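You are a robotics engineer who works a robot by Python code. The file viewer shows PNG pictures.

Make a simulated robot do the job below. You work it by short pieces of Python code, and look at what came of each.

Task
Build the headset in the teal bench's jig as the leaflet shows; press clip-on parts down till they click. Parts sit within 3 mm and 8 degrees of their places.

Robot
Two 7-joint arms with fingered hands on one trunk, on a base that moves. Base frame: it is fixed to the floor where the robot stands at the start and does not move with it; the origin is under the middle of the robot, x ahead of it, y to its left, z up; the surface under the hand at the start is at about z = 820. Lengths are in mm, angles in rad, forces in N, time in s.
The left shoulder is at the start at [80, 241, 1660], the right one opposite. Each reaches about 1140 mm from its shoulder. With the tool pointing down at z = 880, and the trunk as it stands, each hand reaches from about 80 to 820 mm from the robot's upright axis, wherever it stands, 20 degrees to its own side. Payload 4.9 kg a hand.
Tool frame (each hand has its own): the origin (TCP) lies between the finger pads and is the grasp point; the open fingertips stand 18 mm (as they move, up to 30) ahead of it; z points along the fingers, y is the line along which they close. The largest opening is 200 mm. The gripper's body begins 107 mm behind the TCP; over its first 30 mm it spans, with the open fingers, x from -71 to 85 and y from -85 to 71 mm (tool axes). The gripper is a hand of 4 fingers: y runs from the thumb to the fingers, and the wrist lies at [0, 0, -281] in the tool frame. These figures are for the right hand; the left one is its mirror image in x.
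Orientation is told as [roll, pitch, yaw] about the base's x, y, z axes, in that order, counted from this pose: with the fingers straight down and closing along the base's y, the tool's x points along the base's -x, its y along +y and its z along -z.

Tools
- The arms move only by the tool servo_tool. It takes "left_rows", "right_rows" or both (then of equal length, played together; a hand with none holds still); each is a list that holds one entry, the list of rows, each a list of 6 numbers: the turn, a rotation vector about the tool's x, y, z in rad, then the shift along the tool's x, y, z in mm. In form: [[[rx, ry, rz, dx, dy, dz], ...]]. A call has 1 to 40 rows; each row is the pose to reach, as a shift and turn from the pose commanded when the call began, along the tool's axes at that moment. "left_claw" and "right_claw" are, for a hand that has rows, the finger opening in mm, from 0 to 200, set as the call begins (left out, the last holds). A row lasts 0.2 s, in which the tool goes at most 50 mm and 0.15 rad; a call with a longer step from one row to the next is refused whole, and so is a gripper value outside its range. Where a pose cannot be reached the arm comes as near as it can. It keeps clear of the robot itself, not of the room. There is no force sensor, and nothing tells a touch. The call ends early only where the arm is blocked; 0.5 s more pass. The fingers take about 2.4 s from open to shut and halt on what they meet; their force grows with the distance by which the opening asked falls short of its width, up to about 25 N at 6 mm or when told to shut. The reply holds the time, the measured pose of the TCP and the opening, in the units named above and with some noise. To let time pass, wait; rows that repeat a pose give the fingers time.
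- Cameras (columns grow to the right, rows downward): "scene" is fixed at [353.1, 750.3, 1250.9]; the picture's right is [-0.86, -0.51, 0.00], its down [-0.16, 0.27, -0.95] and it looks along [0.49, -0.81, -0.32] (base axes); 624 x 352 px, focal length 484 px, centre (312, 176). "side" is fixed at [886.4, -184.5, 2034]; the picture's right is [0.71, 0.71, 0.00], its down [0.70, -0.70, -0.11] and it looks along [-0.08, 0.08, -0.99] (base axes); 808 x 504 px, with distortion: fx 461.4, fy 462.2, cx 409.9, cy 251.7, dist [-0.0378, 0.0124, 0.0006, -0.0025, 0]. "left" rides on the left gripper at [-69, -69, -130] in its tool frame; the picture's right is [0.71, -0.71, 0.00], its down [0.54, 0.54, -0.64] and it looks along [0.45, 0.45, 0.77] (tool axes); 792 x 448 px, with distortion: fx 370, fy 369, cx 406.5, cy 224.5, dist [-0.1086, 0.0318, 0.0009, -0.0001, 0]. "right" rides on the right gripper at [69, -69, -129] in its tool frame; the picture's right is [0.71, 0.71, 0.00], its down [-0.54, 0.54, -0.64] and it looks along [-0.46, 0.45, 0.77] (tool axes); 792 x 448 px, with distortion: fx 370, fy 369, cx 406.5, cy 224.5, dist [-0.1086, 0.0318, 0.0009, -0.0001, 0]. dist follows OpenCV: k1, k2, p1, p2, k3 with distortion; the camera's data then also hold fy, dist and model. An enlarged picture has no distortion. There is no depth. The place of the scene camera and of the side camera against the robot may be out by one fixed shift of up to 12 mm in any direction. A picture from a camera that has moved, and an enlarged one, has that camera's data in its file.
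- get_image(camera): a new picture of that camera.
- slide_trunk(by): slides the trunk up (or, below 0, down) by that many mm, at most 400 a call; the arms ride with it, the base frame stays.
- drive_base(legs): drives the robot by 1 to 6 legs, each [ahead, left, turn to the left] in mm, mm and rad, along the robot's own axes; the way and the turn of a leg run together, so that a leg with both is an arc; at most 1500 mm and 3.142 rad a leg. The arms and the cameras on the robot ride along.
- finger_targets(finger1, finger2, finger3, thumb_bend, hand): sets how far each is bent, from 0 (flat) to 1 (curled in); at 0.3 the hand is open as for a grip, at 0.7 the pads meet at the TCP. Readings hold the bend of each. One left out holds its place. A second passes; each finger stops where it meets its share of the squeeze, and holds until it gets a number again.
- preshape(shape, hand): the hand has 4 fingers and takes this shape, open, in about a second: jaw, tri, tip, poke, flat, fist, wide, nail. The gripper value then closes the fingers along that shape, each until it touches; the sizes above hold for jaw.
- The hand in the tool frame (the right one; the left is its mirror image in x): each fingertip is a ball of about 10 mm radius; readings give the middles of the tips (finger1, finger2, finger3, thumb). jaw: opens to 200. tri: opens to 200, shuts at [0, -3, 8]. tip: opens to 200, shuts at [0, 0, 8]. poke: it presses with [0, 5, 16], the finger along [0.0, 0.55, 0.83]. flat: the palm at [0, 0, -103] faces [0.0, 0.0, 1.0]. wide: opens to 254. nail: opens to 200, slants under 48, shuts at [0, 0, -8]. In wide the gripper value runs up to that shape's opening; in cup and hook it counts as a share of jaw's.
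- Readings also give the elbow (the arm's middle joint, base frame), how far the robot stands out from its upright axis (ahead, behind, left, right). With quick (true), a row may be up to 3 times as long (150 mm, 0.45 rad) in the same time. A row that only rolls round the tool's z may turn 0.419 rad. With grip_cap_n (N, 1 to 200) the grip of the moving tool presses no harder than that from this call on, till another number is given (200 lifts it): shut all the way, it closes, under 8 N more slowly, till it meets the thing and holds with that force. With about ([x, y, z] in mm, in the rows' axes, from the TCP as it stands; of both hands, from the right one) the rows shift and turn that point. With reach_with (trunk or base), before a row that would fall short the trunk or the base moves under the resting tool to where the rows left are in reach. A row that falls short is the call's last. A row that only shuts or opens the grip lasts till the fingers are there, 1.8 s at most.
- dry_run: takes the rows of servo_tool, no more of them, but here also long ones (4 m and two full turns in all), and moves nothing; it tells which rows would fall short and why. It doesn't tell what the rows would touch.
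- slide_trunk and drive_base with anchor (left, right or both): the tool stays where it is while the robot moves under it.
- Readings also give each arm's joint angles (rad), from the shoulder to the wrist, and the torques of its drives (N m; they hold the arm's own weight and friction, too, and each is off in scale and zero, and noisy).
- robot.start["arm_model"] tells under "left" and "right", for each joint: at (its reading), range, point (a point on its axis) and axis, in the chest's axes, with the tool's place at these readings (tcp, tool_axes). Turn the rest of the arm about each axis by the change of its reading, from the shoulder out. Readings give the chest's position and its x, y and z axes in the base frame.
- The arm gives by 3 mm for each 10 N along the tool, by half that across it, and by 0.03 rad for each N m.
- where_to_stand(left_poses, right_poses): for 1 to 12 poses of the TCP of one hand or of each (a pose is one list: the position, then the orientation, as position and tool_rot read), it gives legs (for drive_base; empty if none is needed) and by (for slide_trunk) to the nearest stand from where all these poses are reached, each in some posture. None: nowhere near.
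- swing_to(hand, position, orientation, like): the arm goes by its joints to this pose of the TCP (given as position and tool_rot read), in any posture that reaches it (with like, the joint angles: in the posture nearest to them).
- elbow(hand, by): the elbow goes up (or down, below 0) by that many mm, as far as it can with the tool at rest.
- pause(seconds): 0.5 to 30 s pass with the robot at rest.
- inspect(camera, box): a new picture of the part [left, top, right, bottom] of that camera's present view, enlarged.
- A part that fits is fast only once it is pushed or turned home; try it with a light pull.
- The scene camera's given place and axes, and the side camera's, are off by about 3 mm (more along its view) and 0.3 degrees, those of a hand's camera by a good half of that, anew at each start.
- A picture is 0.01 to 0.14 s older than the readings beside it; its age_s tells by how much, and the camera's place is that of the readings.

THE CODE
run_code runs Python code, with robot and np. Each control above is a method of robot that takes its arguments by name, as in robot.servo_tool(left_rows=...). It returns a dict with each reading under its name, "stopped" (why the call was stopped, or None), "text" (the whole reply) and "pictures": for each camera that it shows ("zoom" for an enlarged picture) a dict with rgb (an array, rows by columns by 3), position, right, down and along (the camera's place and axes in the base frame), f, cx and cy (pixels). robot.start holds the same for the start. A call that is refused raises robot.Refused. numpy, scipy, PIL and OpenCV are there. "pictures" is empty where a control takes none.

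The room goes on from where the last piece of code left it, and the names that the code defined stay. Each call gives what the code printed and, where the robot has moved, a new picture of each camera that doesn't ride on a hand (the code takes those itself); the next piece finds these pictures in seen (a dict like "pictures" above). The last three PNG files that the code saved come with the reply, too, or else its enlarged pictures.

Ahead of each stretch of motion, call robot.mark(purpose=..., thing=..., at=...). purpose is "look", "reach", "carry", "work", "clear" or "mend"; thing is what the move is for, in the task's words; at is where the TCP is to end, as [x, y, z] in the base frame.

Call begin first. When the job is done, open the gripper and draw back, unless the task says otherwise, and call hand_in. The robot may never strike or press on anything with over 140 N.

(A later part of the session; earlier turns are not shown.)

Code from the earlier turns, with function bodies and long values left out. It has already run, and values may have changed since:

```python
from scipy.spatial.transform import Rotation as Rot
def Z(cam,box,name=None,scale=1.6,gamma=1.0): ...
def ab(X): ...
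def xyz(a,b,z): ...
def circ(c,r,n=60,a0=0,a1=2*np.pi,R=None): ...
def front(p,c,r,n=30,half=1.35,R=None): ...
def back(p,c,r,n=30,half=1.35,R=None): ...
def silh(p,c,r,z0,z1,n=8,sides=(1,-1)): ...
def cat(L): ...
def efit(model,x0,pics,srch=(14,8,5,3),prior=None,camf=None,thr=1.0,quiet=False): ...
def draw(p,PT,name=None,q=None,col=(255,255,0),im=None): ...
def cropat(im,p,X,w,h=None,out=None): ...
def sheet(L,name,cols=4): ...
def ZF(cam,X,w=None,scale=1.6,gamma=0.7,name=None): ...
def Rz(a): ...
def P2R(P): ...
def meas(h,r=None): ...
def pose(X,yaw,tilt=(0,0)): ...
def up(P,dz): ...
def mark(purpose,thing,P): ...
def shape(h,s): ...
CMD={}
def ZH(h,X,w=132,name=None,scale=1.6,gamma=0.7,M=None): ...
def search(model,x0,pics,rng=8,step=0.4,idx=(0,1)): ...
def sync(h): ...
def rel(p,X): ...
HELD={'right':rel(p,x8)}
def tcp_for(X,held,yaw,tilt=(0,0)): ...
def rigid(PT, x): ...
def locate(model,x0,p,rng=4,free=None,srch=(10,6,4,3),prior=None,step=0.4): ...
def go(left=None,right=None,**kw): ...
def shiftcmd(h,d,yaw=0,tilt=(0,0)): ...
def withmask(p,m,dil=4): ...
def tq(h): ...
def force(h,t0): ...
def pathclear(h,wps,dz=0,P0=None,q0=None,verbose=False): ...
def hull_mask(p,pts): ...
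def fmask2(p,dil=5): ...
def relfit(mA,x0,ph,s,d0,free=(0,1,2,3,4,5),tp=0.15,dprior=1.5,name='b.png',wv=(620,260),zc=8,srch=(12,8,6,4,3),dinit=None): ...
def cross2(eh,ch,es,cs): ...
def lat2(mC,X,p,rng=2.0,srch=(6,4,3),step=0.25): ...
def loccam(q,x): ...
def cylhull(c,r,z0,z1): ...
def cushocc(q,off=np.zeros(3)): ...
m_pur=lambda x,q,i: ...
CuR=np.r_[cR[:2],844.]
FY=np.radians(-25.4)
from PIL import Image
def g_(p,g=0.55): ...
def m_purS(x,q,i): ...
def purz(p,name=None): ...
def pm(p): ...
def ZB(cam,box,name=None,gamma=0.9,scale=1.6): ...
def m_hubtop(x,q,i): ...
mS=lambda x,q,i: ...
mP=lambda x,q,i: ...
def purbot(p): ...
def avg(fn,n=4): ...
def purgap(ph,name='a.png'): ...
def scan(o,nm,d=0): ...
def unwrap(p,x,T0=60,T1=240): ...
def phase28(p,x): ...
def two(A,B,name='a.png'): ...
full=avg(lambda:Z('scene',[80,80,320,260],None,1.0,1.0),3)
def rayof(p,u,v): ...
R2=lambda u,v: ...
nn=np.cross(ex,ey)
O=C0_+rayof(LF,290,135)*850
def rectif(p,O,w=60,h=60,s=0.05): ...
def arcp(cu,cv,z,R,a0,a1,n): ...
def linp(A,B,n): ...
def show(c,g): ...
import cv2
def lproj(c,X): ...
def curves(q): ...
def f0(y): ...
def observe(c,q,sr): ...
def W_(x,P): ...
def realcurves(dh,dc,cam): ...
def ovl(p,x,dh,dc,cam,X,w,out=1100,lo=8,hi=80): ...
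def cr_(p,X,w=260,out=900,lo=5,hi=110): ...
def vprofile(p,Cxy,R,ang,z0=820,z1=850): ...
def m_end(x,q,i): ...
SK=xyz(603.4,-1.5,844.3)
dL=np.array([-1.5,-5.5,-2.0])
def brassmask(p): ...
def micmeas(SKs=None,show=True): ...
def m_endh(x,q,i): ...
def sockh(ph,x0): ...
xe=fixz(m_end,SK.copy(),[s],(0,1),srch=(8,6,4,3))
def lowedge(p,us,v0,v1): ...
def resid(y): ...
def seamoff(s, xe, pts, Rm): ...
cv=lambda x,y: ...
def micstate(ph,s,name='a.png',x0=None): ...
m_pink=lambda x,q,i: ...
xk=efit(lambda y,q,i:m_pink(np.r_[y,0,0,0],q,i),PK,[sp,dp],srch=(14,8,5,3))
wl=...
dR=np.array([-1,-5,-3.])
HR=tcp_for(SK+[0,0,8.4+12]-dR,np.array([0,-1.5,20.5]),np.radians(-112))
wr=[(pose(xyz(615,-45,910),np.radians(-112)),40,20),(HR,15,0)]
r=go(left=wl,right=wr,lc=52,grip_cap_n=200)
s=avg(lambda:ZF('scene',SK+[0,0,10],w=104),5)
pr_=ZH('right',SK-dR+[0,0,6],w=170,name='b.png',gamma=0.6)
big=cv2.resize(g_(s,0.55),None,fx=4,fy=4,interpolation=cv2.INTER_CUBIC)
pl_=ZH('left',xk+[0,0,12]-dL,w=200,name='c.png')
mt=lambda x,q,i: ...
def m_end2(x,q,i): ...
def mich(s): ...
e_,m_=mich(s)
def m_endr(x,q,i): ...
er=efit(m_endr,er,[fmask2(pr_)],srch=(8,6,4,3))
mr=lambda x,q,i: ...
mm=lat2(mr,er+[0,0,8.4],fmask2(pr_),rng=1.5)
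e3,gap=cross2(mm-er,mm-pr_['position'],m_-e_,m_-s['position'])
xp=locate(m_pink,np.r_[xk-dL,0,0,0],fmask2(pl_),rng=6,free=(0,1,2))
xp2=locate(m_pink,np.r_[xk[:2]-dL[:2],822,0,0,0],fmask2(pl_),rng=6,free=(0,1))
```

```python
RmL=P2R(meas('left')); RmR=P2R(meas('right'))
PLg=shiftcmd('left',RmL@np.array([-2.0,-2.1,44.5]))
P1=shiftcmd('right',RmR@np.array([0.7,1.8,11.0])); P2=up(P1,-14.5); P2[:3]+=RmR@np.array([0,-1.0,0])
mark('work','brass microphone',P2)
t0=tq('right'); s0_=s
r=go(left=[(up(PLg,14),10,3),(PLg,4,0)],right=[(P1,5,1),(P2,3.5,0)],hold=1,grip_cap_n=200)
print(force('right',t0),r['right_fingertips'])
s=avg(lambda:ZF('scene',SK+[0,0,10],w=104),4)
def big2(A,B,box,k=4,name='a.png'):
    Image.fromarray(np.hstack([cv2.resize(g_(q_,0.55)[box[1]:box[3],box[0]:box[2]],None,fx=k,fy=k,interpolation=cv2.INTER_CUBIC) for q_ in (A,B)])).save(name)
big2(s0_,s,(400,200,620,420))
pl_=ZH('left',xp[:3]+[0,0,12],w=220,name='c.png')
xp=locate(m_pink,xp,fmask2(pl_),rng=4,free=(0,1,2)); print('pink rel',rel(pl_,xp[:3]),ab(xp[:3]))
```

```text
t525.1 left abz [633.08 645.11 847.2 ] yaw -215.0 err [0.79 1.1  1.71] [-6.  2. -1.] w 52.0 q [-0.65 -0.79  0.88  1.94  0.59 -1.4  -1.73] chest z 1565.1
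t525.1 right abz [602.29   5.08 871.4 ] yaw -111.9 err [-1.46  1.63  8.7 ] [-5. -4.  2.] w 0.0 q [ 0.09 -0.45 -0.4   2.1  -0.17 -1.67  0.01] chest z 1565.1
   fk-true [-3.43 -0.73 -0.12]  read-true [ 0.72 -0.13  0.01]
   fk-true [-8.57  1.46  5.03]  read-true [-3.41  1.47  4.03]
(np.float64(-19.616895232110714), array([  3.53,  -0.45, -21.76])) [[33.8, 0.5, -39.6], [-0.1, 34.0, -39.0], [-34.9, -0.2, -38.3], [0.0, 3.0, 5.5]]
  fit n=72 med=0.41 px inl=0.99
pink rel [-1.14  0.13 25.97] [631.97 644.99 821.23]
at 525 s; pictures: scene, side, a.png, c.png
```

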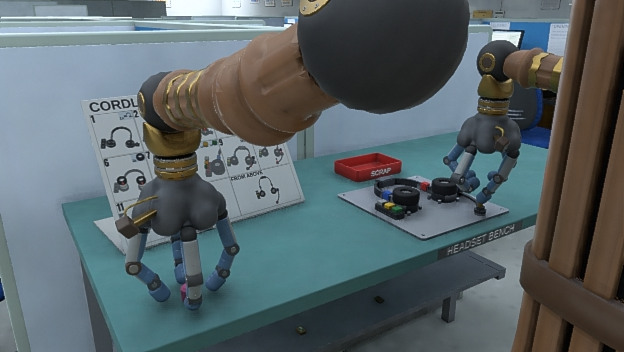

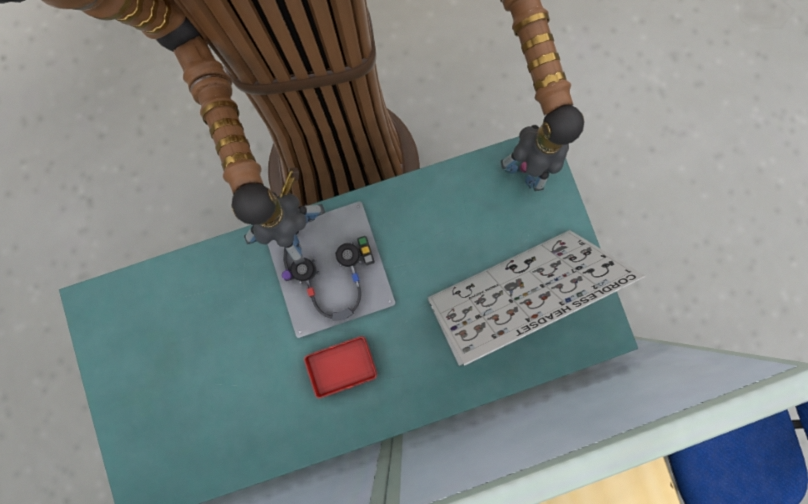

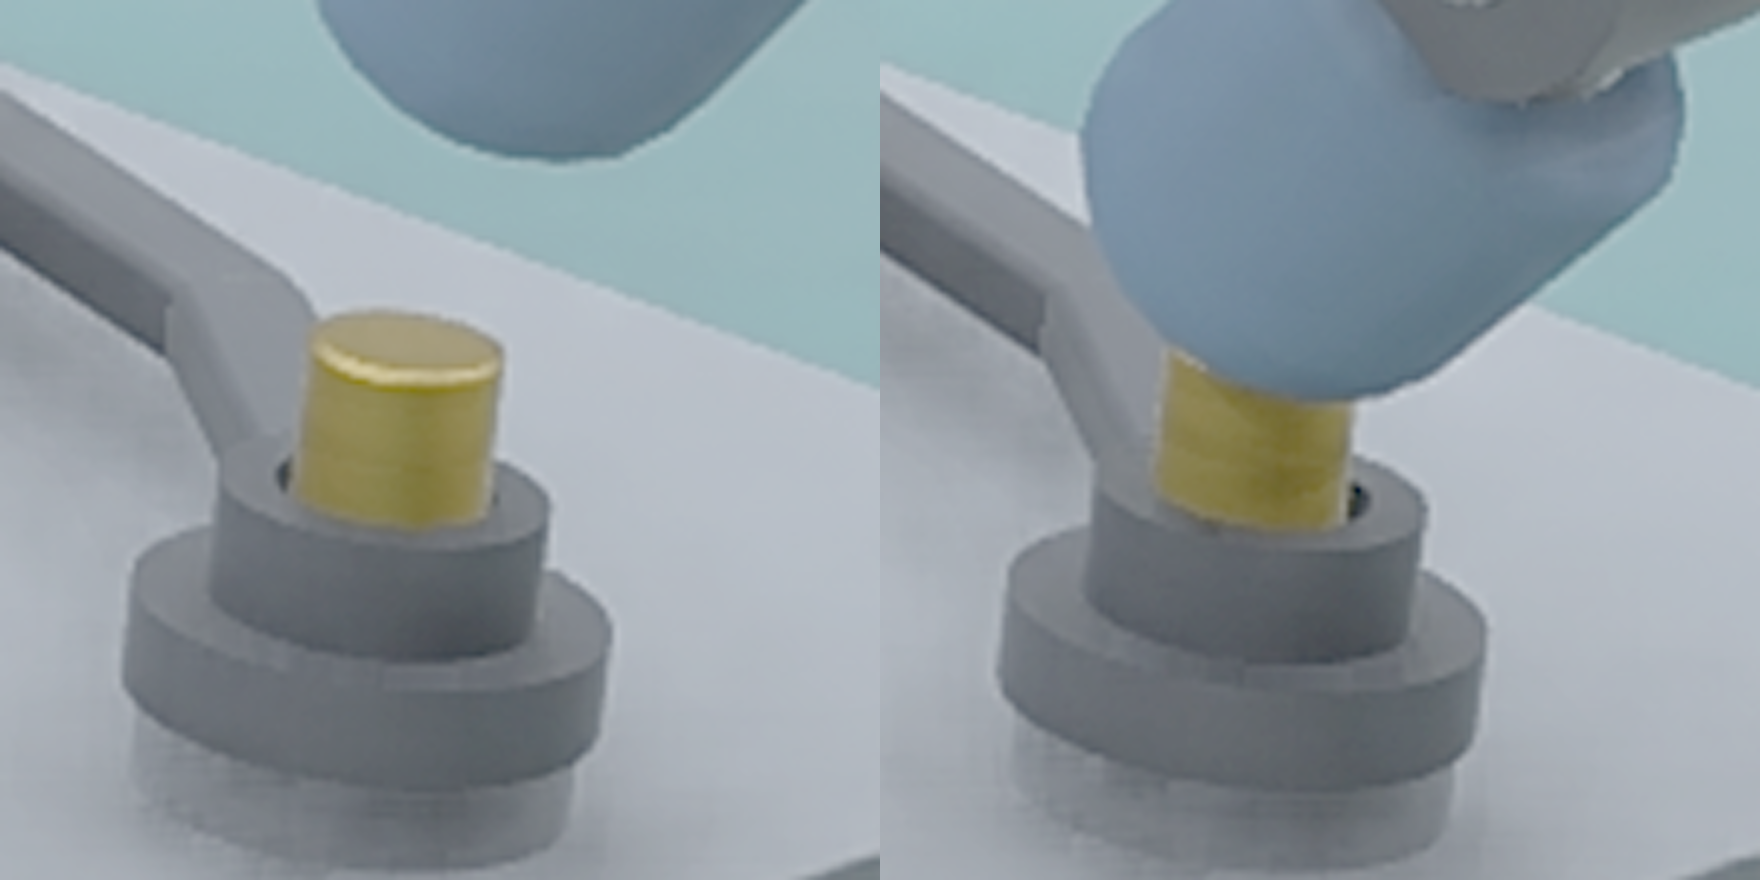

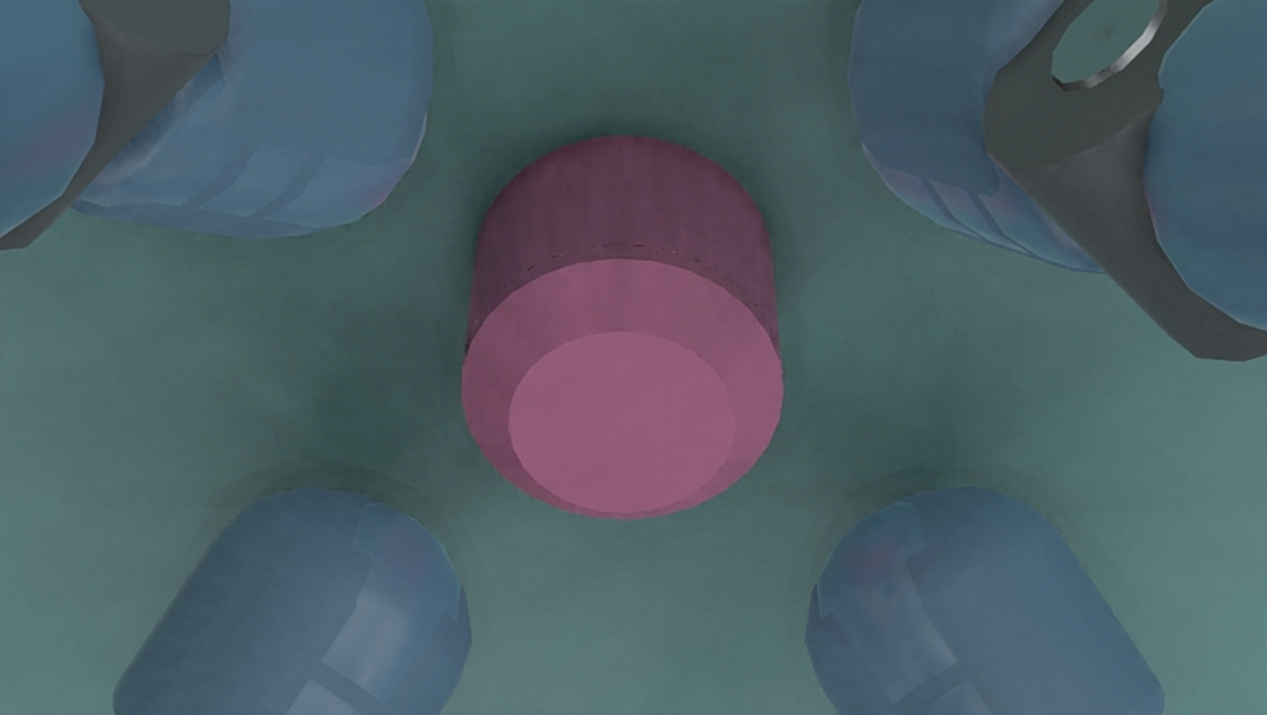

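```python
RmL=P2R(meas('left'))
PLg=shiftcmd('left',RmL@np.array([-0.9,0.1,1.0]))
mark('reach','pink foam',PLg)
P1=CMD['right'].copy(); P1[2]=878; P1[:3]+=RmR@np.array([0,1.0,0]); P2=P1.copy(); P2[2]=905
WR=pose(xyz(650,-270,925),np.radians(-112))
r=go(left=[(PLg,1.5,0)],right=[(P1,7,2),(P2,22,12),(WR,45,0)],lc=0,grip_cap_n=6.5)
print(r['left_fingertips'])
s=avg(lambda:ZF('scene',SK+[0,0,10],w=104),4); e_,m_=mich(s)
big2(s0_,s,(400,200,620,420))
pl_=ZH('left',xp[:3]+[0,0,12],w=220,name='c.png')
xp=locate(m_pink,xp,fmask2(pl_),rng=4,free=(0,1,2)); print('pink rel',rel(pl_,xp[:3]),ab(xp[:3]))
```

```text
t528.6 left abz [633.43 643.28 846.4 ] yaw -215.0 err [ 1.09 -1.13  1.91] [-5.  3. -1.] w 21.9 q [-0.64 -0.79  0.87  1.94  0.59 -1.4  -1.74] chest z 1565.3
t528.6 right abz [ 650.23 -270.68  925.8 ] yaw -112.0 err [-0.09 -0.71  0.8 ] [-2.  1.  1.] w 0.0 q [ 0.25 -0.21  0.09  2.09  0.02 -1.88 -0.56] chest z 1565.3
   fk-true [-3.67 -0.04  0.28]  read-true [ 1.98 -1.99  0.21]
   fk-true [-7.2   2.74 -1.92]  read-true [-1.15 -0.02 -3.87]
[[-20.5, -0.2, 7.8], [0.3, 20.2, 7.8], [20.0, 0.3, 7.9], [-0.1, -21.3, 8.4]]
  fit n=76 med=0.25 px inl=1.00
  fit n=32 med=0.13 px inl=1.00
socket [604.21  -1.5  844.34] mic top-rim (no depth offset) [0.36 0.07 9.19]
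  fit n=43 med=0.53 px inl=0.91
pink rel [-0.5  -1.87 24.62] [633.2  645.06 821.77]
at 529 s; pictures: scene, side, a.png, c.png
```

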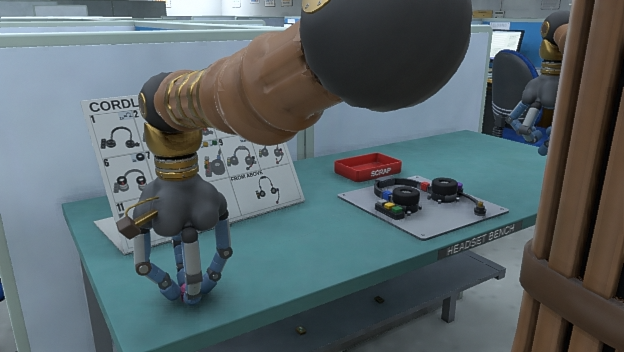

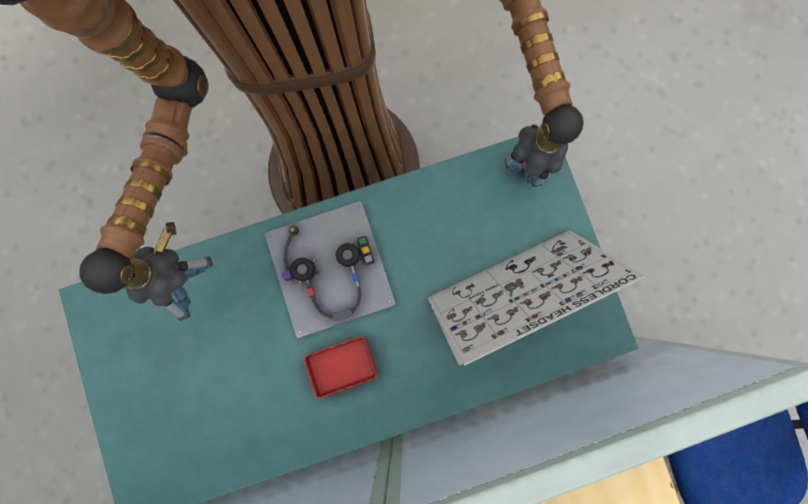

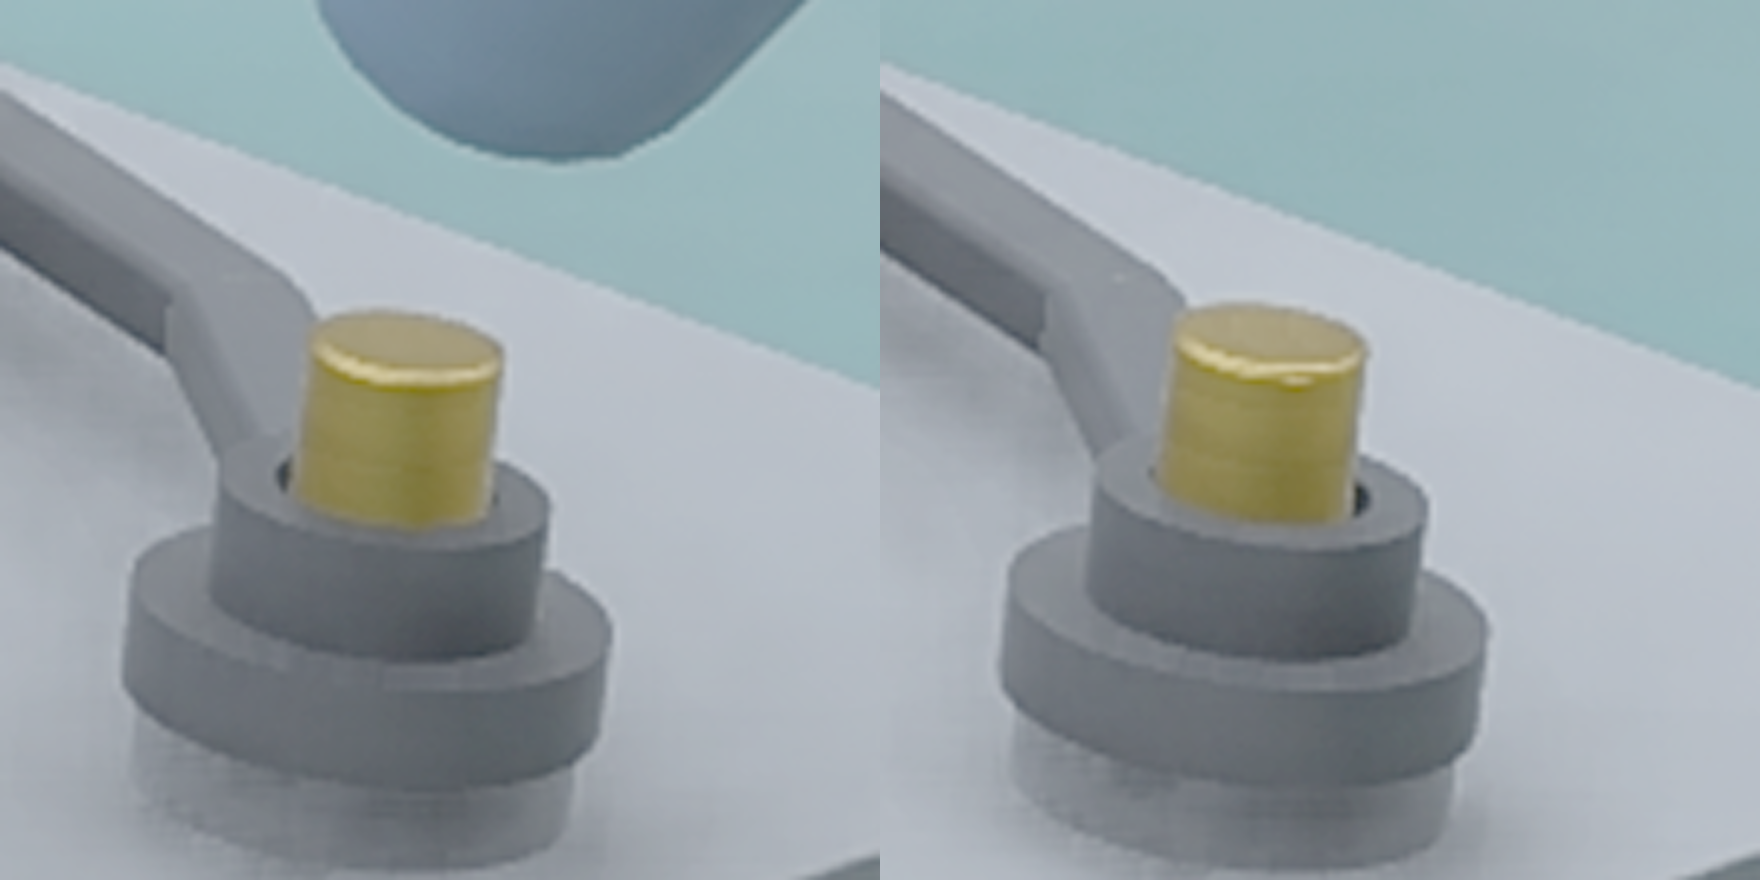

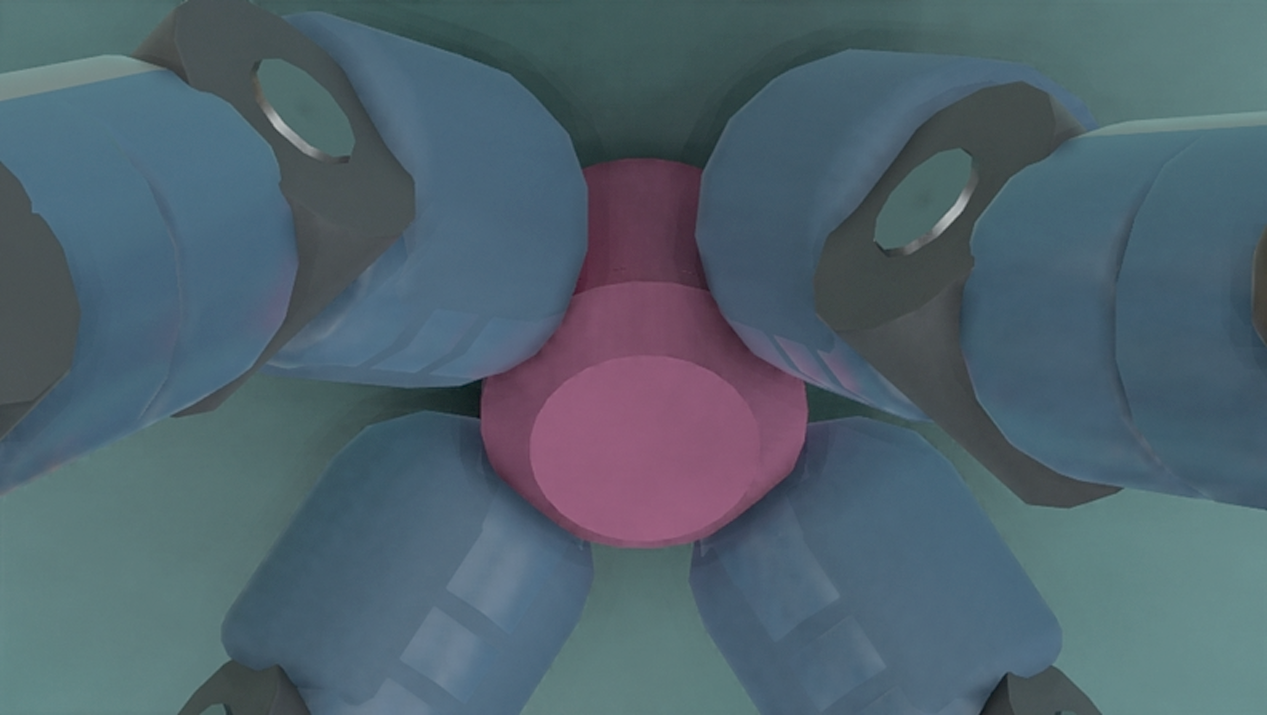

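```python
sync('left')
HELD['left']=np.array([0,-0.8,25.0])
SK=xyz(603.7,-1.5,844.3)
PL=tcp_for(SK+[0,0,9.1+7]-dL,HELD['left'],np.radians(-302))
wl=[(up(CMD['left'],40),18,14),(pose(xyz(628,540,915),np.radians(-226)),45,40),(pose(xyz(610,110,915),np.radians(-293)),48,40),(up(PL,14),30,10),(PL,10,0)]
pathclear('left',wl)
mark('carry','pink foam',PL)
r=go(left=wl)
print(r['left_fingertips'])
s=avg(lambda:ZF('scene',SK+[0,0,15],w=104),4)
pl_=ZH('left',SK-dL+[0,0,18],w=220,name='b.png',gamma=0.6)
big=cv2.resize(g_(s,0.55),None,fx=3,fy=3,interpolation=cv2.INTER_CUBIC)
Image.fromarray(big[110*3:430*3,330*3:680*3]).save('a.png')
```

```text
19 rows {'fore': 306, 'wrist': 297, 'neck': 238, 'hand': 132, 'cam': 272, 'wall_hand': 514, 'wall_cam': 519, '-err': -0.0} q [-1.33 -0.07  0.36  1.86  0.03 -1.8  -2.11]
t532.9 left abz [601.79   4.73 889.4 ] yaw -301.8 err [0.23 0.5  2.  ] [-0.  4.  3.] w 21.8 q [-1.31 -0.09  0.33  1.89  0.03 -1.8  -2.09] chest z 1565.9
   fk-true [-2.98 -0.69  3.73]  read-true [ 1.96 -1.44  2.21]
[[-20.5, -0.2, 7.8], [0.3, 20.2, 7.8], [21.1, -1.1, 7.7], [-0.1, -21.3, 8.4]]
at 533 s; pictures: scene, side, b.png, a.png
```

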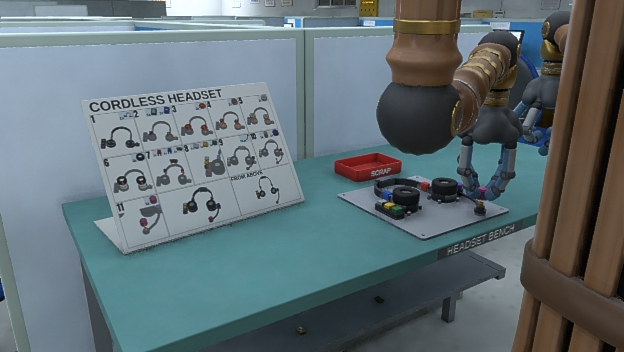

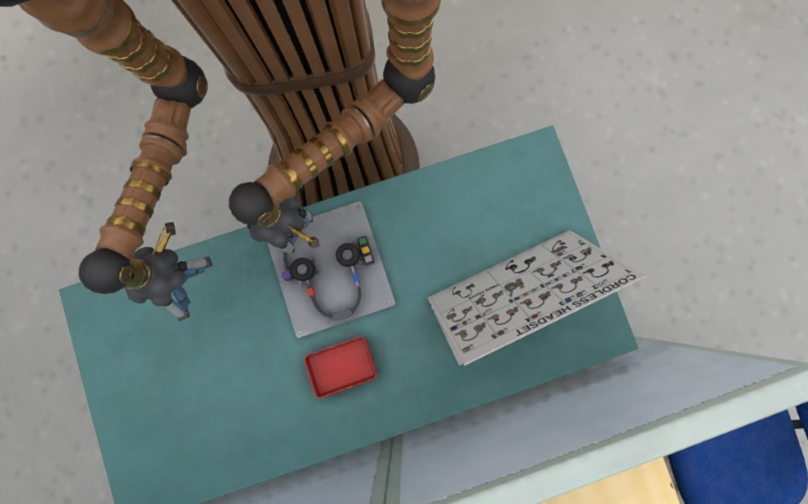

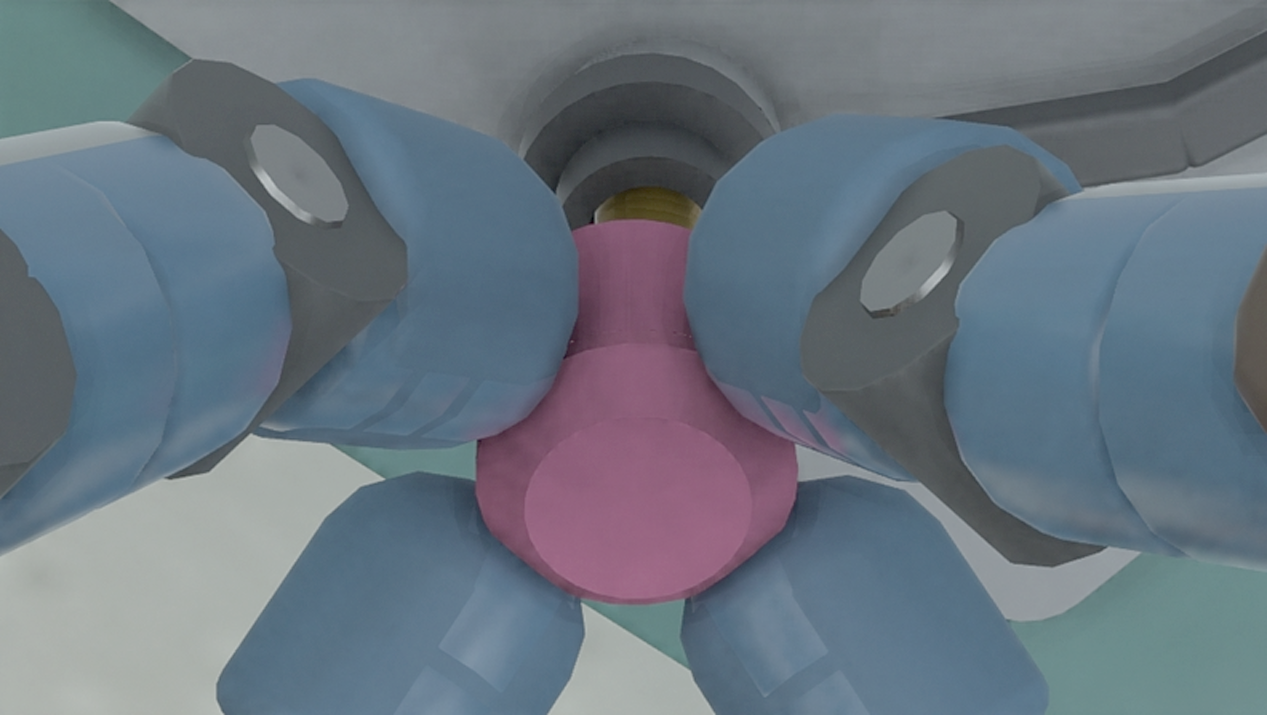

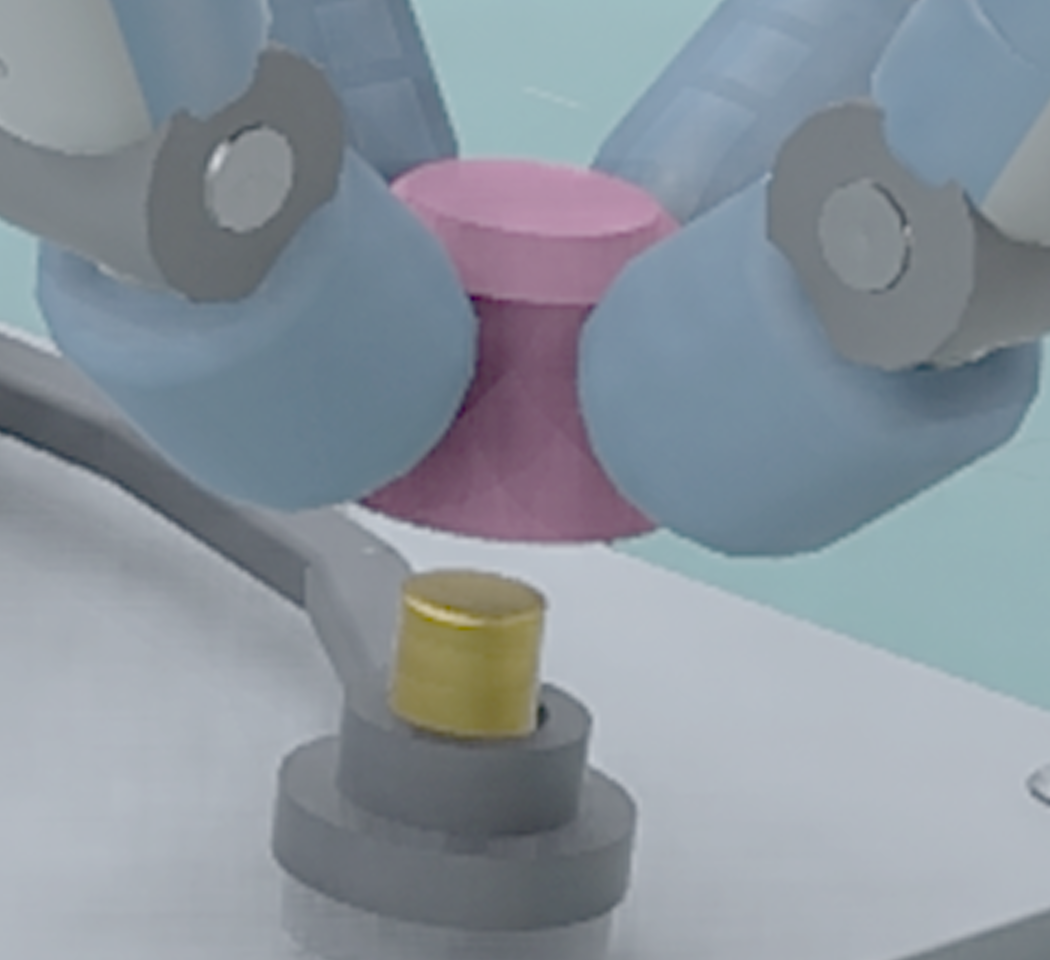

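```python
LP8=avg(lambda:Z('scene',[160,130,264,189],None,1.6,1.0),10)
def onleaf(p,u,v):
    d=rayof(p,u,v); C=np.array(p['position']); return C+d*((O-C)@nn)/(d@nn)
Image.fromarray(np.clip(LP8['rgb']*1.6,0,255).astype(np.uint8)).save('c.png')
O8=onleaf(full,680/2,335/2)
I8=rectif(LP8,O8,64,64,0.06); Image.fromarray(np.clip((I8-15)*2.4,0,255).astype(np.uint8)).save('a.png')
LP6=avg(lambda:Z('scene',[90,120,194,179],None,1.6,1.0),10)
O6=onleaf(full,450/2,232/2)
LP2=avg(lambda:Z('scene',[110,105,214,164],None,1.6,1.0),10)
I6=rectif(LP2,onleaf(full,470/2,225/2),80,36,0.055); Image.fromarray(np.clip((I6-15)*2.4,0,255).astype(np.uint8)).save('b.png')
```

```text
at 533 s; pictures: c.png, a.png, b.png
```

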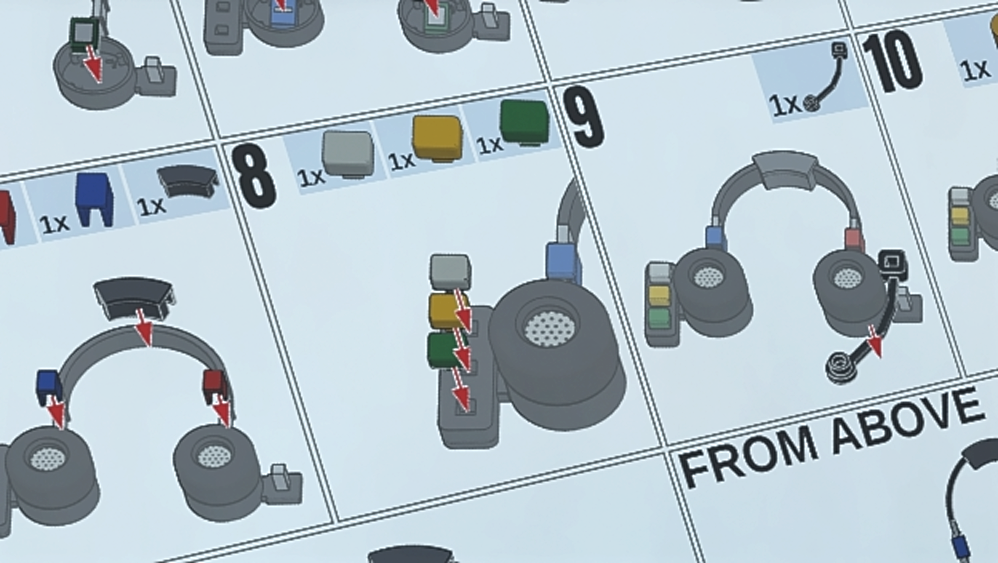

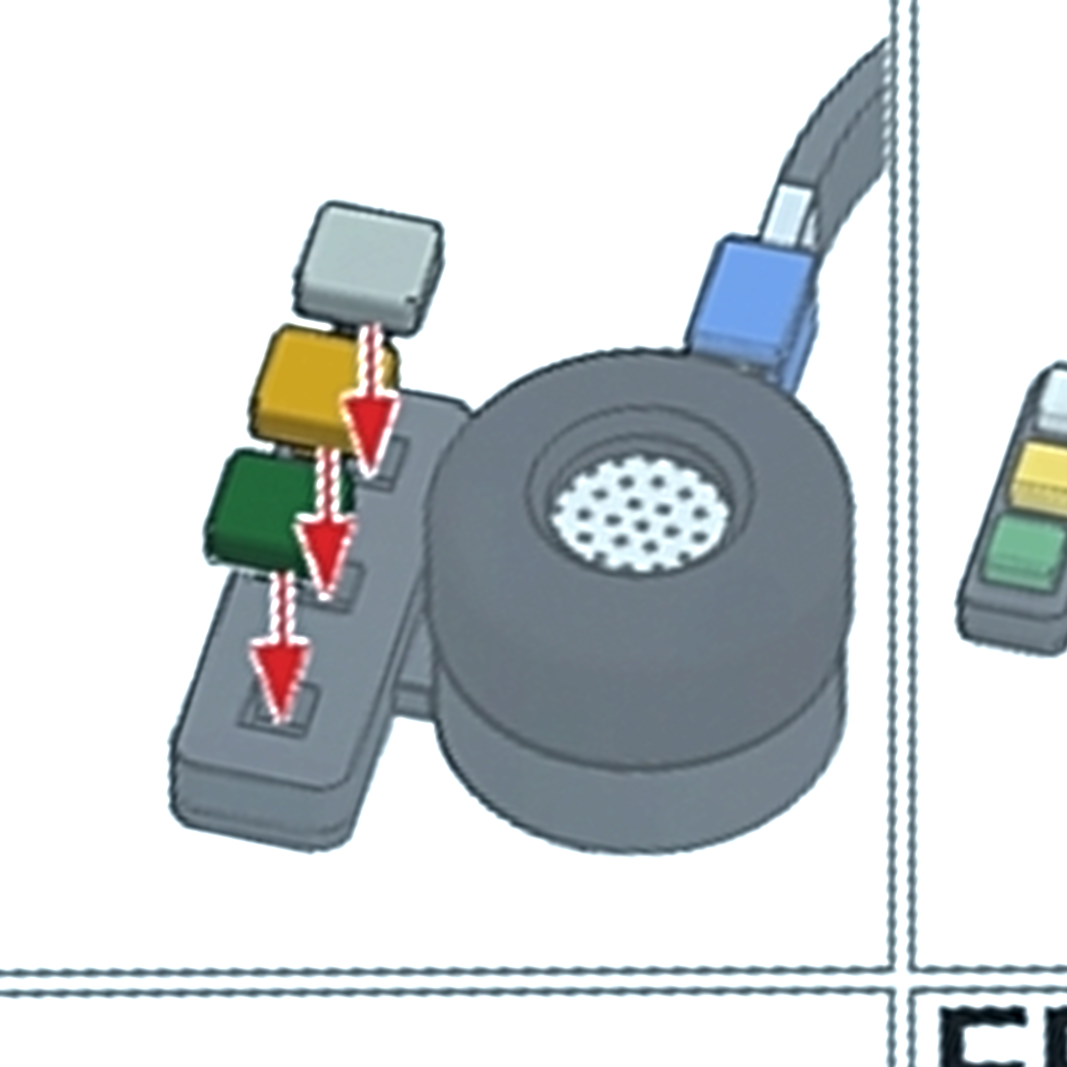

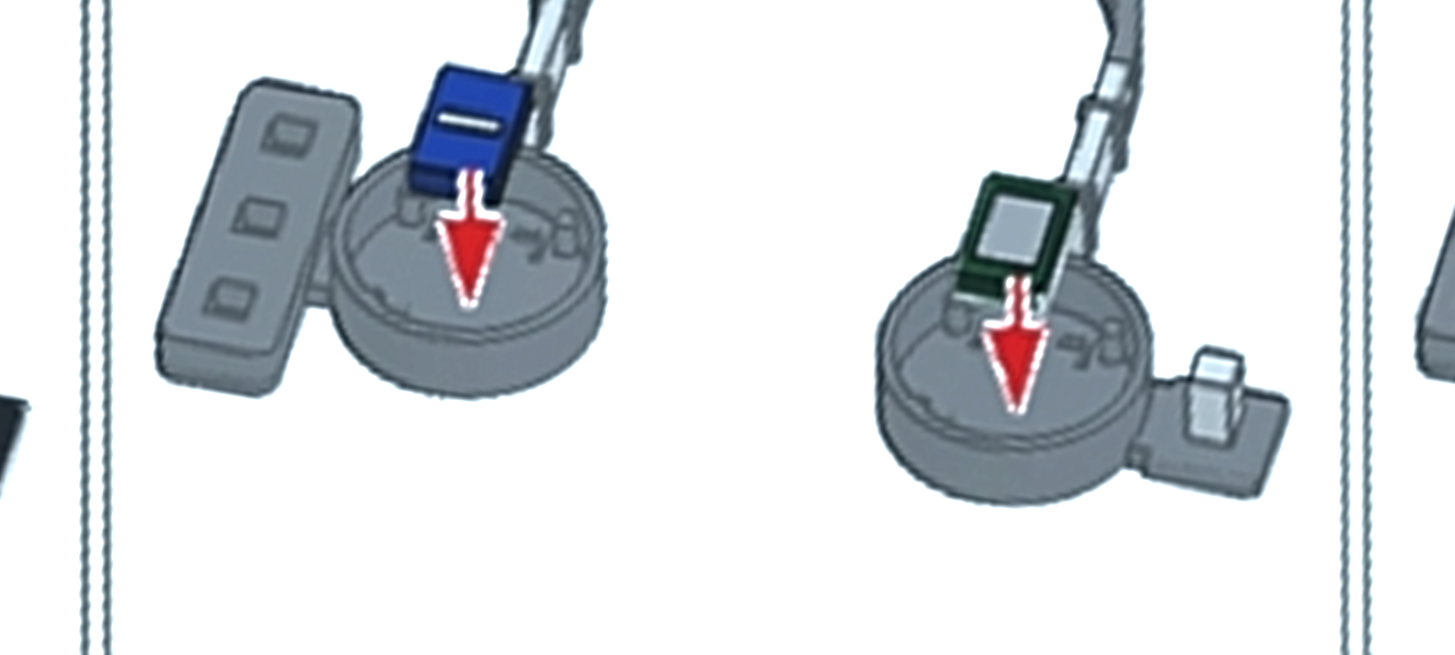

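```python
D2=avg(lambda:ZF('side',xyz(712,-25,850)),8); S2=avg(lambda:ZF('scene',xyz(712,-25,845),w=104),10)
Image.fromarray(np.array(cropat(g_(D2,0.6),D2,xyz(712,-25,850),420,330,1100))).save('b.png')
capm=lambda x,q,i: m_pur(np.r_[x[:3],0,0,0],q,i) if i==0 else m_purS(np.r_[x[:3],0],q,i)
S2m=withmask(S2,cushocc(S2,xyz(712.1,-5.3,844)-CuR),5)
xc_=search(capm,xyz(711.2,-49,844.5),[D2],rng=3,step=0.4)
xc_=efit(capm,xc_,[D2,S2m],srch=(6,4,3)); print('cap bottom',ab(xc_))
def cushm(x,q,i):
    c_=loccam(q,np.r_[x[:3],0,0,0]); z=lambda t:np.array([0,0,t])
    L=[front(c_,z(0),28.9,30,1.1),silh(c_,z(0),30.05,8,17,8)] if i==1 else [back(c_,z(20.5),29.8,24,1.3),front(c_,z(6.5),30.05,24,1.3)]
    return rigid(cat(L),np.r_[x[:3],0,0,0])
xq=efit(cushm,xyz(712.1,-5.3,844),[D2,S2],srch=(8,6,4,3)); print('seam centre',ab(xq), 'cap-cup uvz',Rz(FY).T@(xc_-xq))
i1=draw(D2,cushm(xq,D2,0),im=draw(D2,capm(xc_,D2,0),im=g_(D2,0.6))); i2=draw(S2,cushm(xq,S2,1),im=draw(S2,capm(xc_,S2,1),im=g_(S2,0.6)))
sheet([cropat(i1,D2,xyz(712,-20,850),340,300,850),cropat(i2,S2,xyz(712,-15,845),340,300,850)],'a.png',2)
```

```text
fit n=93 med=0.23 px inl=0.95
cap bottom [711.2  -49.   844.54]
  fit n=90 med=0.35 px inl=0.91
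seam centre [711.7   -4.82 844.17] cap-cup uvz [ -1.22 -44.17   0.37]
at 533 s; pictures: b.png, a.png
```

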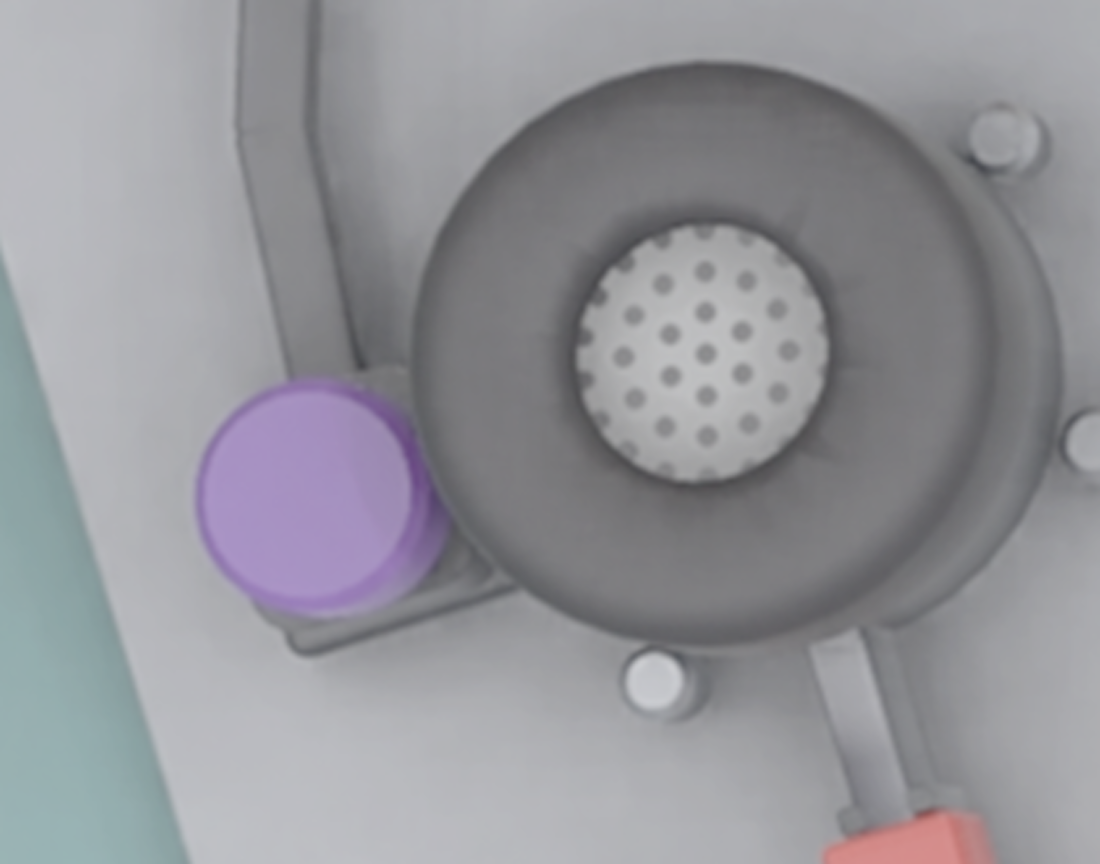

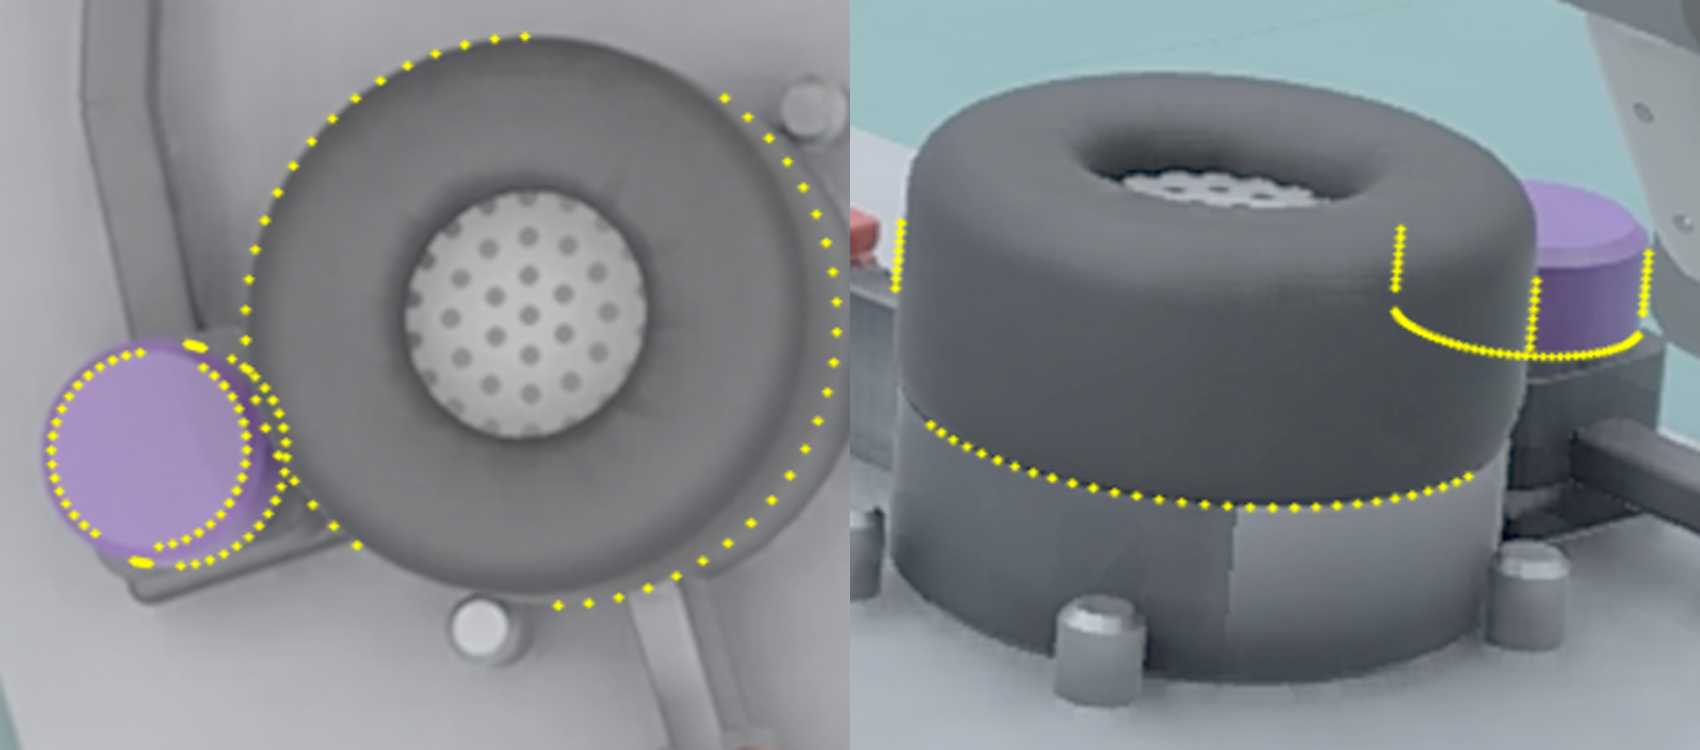

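```python
def m_pink2(x,q,i):
    x=np.array(x,float); Rm_=Rot.from_rotvec([x[4],x[5],0]).as_matrix(); c_=dict(position=Rm_.T@(np.array(q['position'])-x[:3])); z=lambda t:np.array([0,0,t])
    L=[front(c_,z(0.1),12.92,24,1.3),front(c_,z(18.9),12.92,24,1.5),circ(z(22.95),8.96,36),silh(c_,z(0),12.92,1,18,8)]
    return rigid(cat(L),np.r_[x[:3],0,x[4],x[5]])
def pinkmeas(rng=2.5,sock=True):
    M=meas('left'); Rm=P2R(M)
    ph=avg(lambda:ZH('left',M[:3]+Rm@np.array([0,0,22]),w=220),3); s=avg(lambda:ZF('scene',SK+[0,0,12],w=104),4)
    x0=np.r_[M[:3]+Rm@HELD['left'],0,0,0]
    a,d=relfit(m_pink2,x0,fmask2(ph),fmask2(s),dL,free=(0,1,2,4,5),wv=(620,260),zc=10)
    HELD['left']=rel(ph,a[:3]); aS=a[:3]+d
    def mring(x,q,i):
        xx=np.r_[x[:3]-[0,0,12.08],0,0,0]; c_=loccam(q,xx); z=lambda t:np.array([0,0,t])
        L=[front(c_,z(12.0),8.94,16,1.3),front(c_,z(5.12),8.94,12,1.0),front(c_,z(5.1),12.94,24,1.3),front(c_,z(-0.5),12.94,24,1.2)]
        if i==1: L+=[silh(c_,z(0),8.94,6,11.5,6),silh(c_,z(0),12.94,0.5,4.6,8)]
        return rigid(cat(L),xx)
    hp=lambda X:cylhull(X,12.92,X[2],X[2]+19)
    phm=withmask(fmask2(ph),hull_mask(ph,hp(a)),3); sm=withmask(s,hull_mask(s,hp(aS)),2)
    Cs=lat2(lambda x,q,i:mring(x,q,1),SK.copy(),sm,rng=2.0,srch=(4,3,2))
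    Ch=lat2(mring,SK-d,phm,rng=rng,srch=(8,6,4,3))
    e,gap=cross2(a[:3]-Ch[:3],a[:3]-ph['position'],aS-Cs[:3],aS-s['position'])
    print('foam bottom - rim: world',e,'tool',Rm.T@e,'gap %.2f'%gap)
    i1=draw(ph,mring(Ch,ph,0),col=(0,255,0),im=draw(ph,m_pink2(a,ph,0),im=g_(ph,0.6))); i2=draw(s,mring(Cs,s,1),col=(0,255,0),im=draw(s,m_pink2(np.r_[aS,a[3:]],s,1),im=g_(s,0.6)))
    sheet([cropat(i1,ph,a[:3],700,630,800),cropat(i2,s,SK+[0,0,10],280,252,800)],'a.png',2)
    return e,a,d
e,a,d=pinkmeas()
```

```text
fit n=103 med=0.18 px inl=0.97
rel [-0.58 -1.45 25.26] yaw-FY 25.4 tilt about u,v [1.57 0.58] d [-2.03 -5.72 -1.85]
  fit n=97 med=0.53 px inl=1.00
  fit n=64 med=0.77 px inl=0.86
foam bottom - rim: world [-0.33  1.86 18.58] tool [ -1.36   1.32 -18.58] gap 0.32
at 533 s; pictures: b.png, a.png
```

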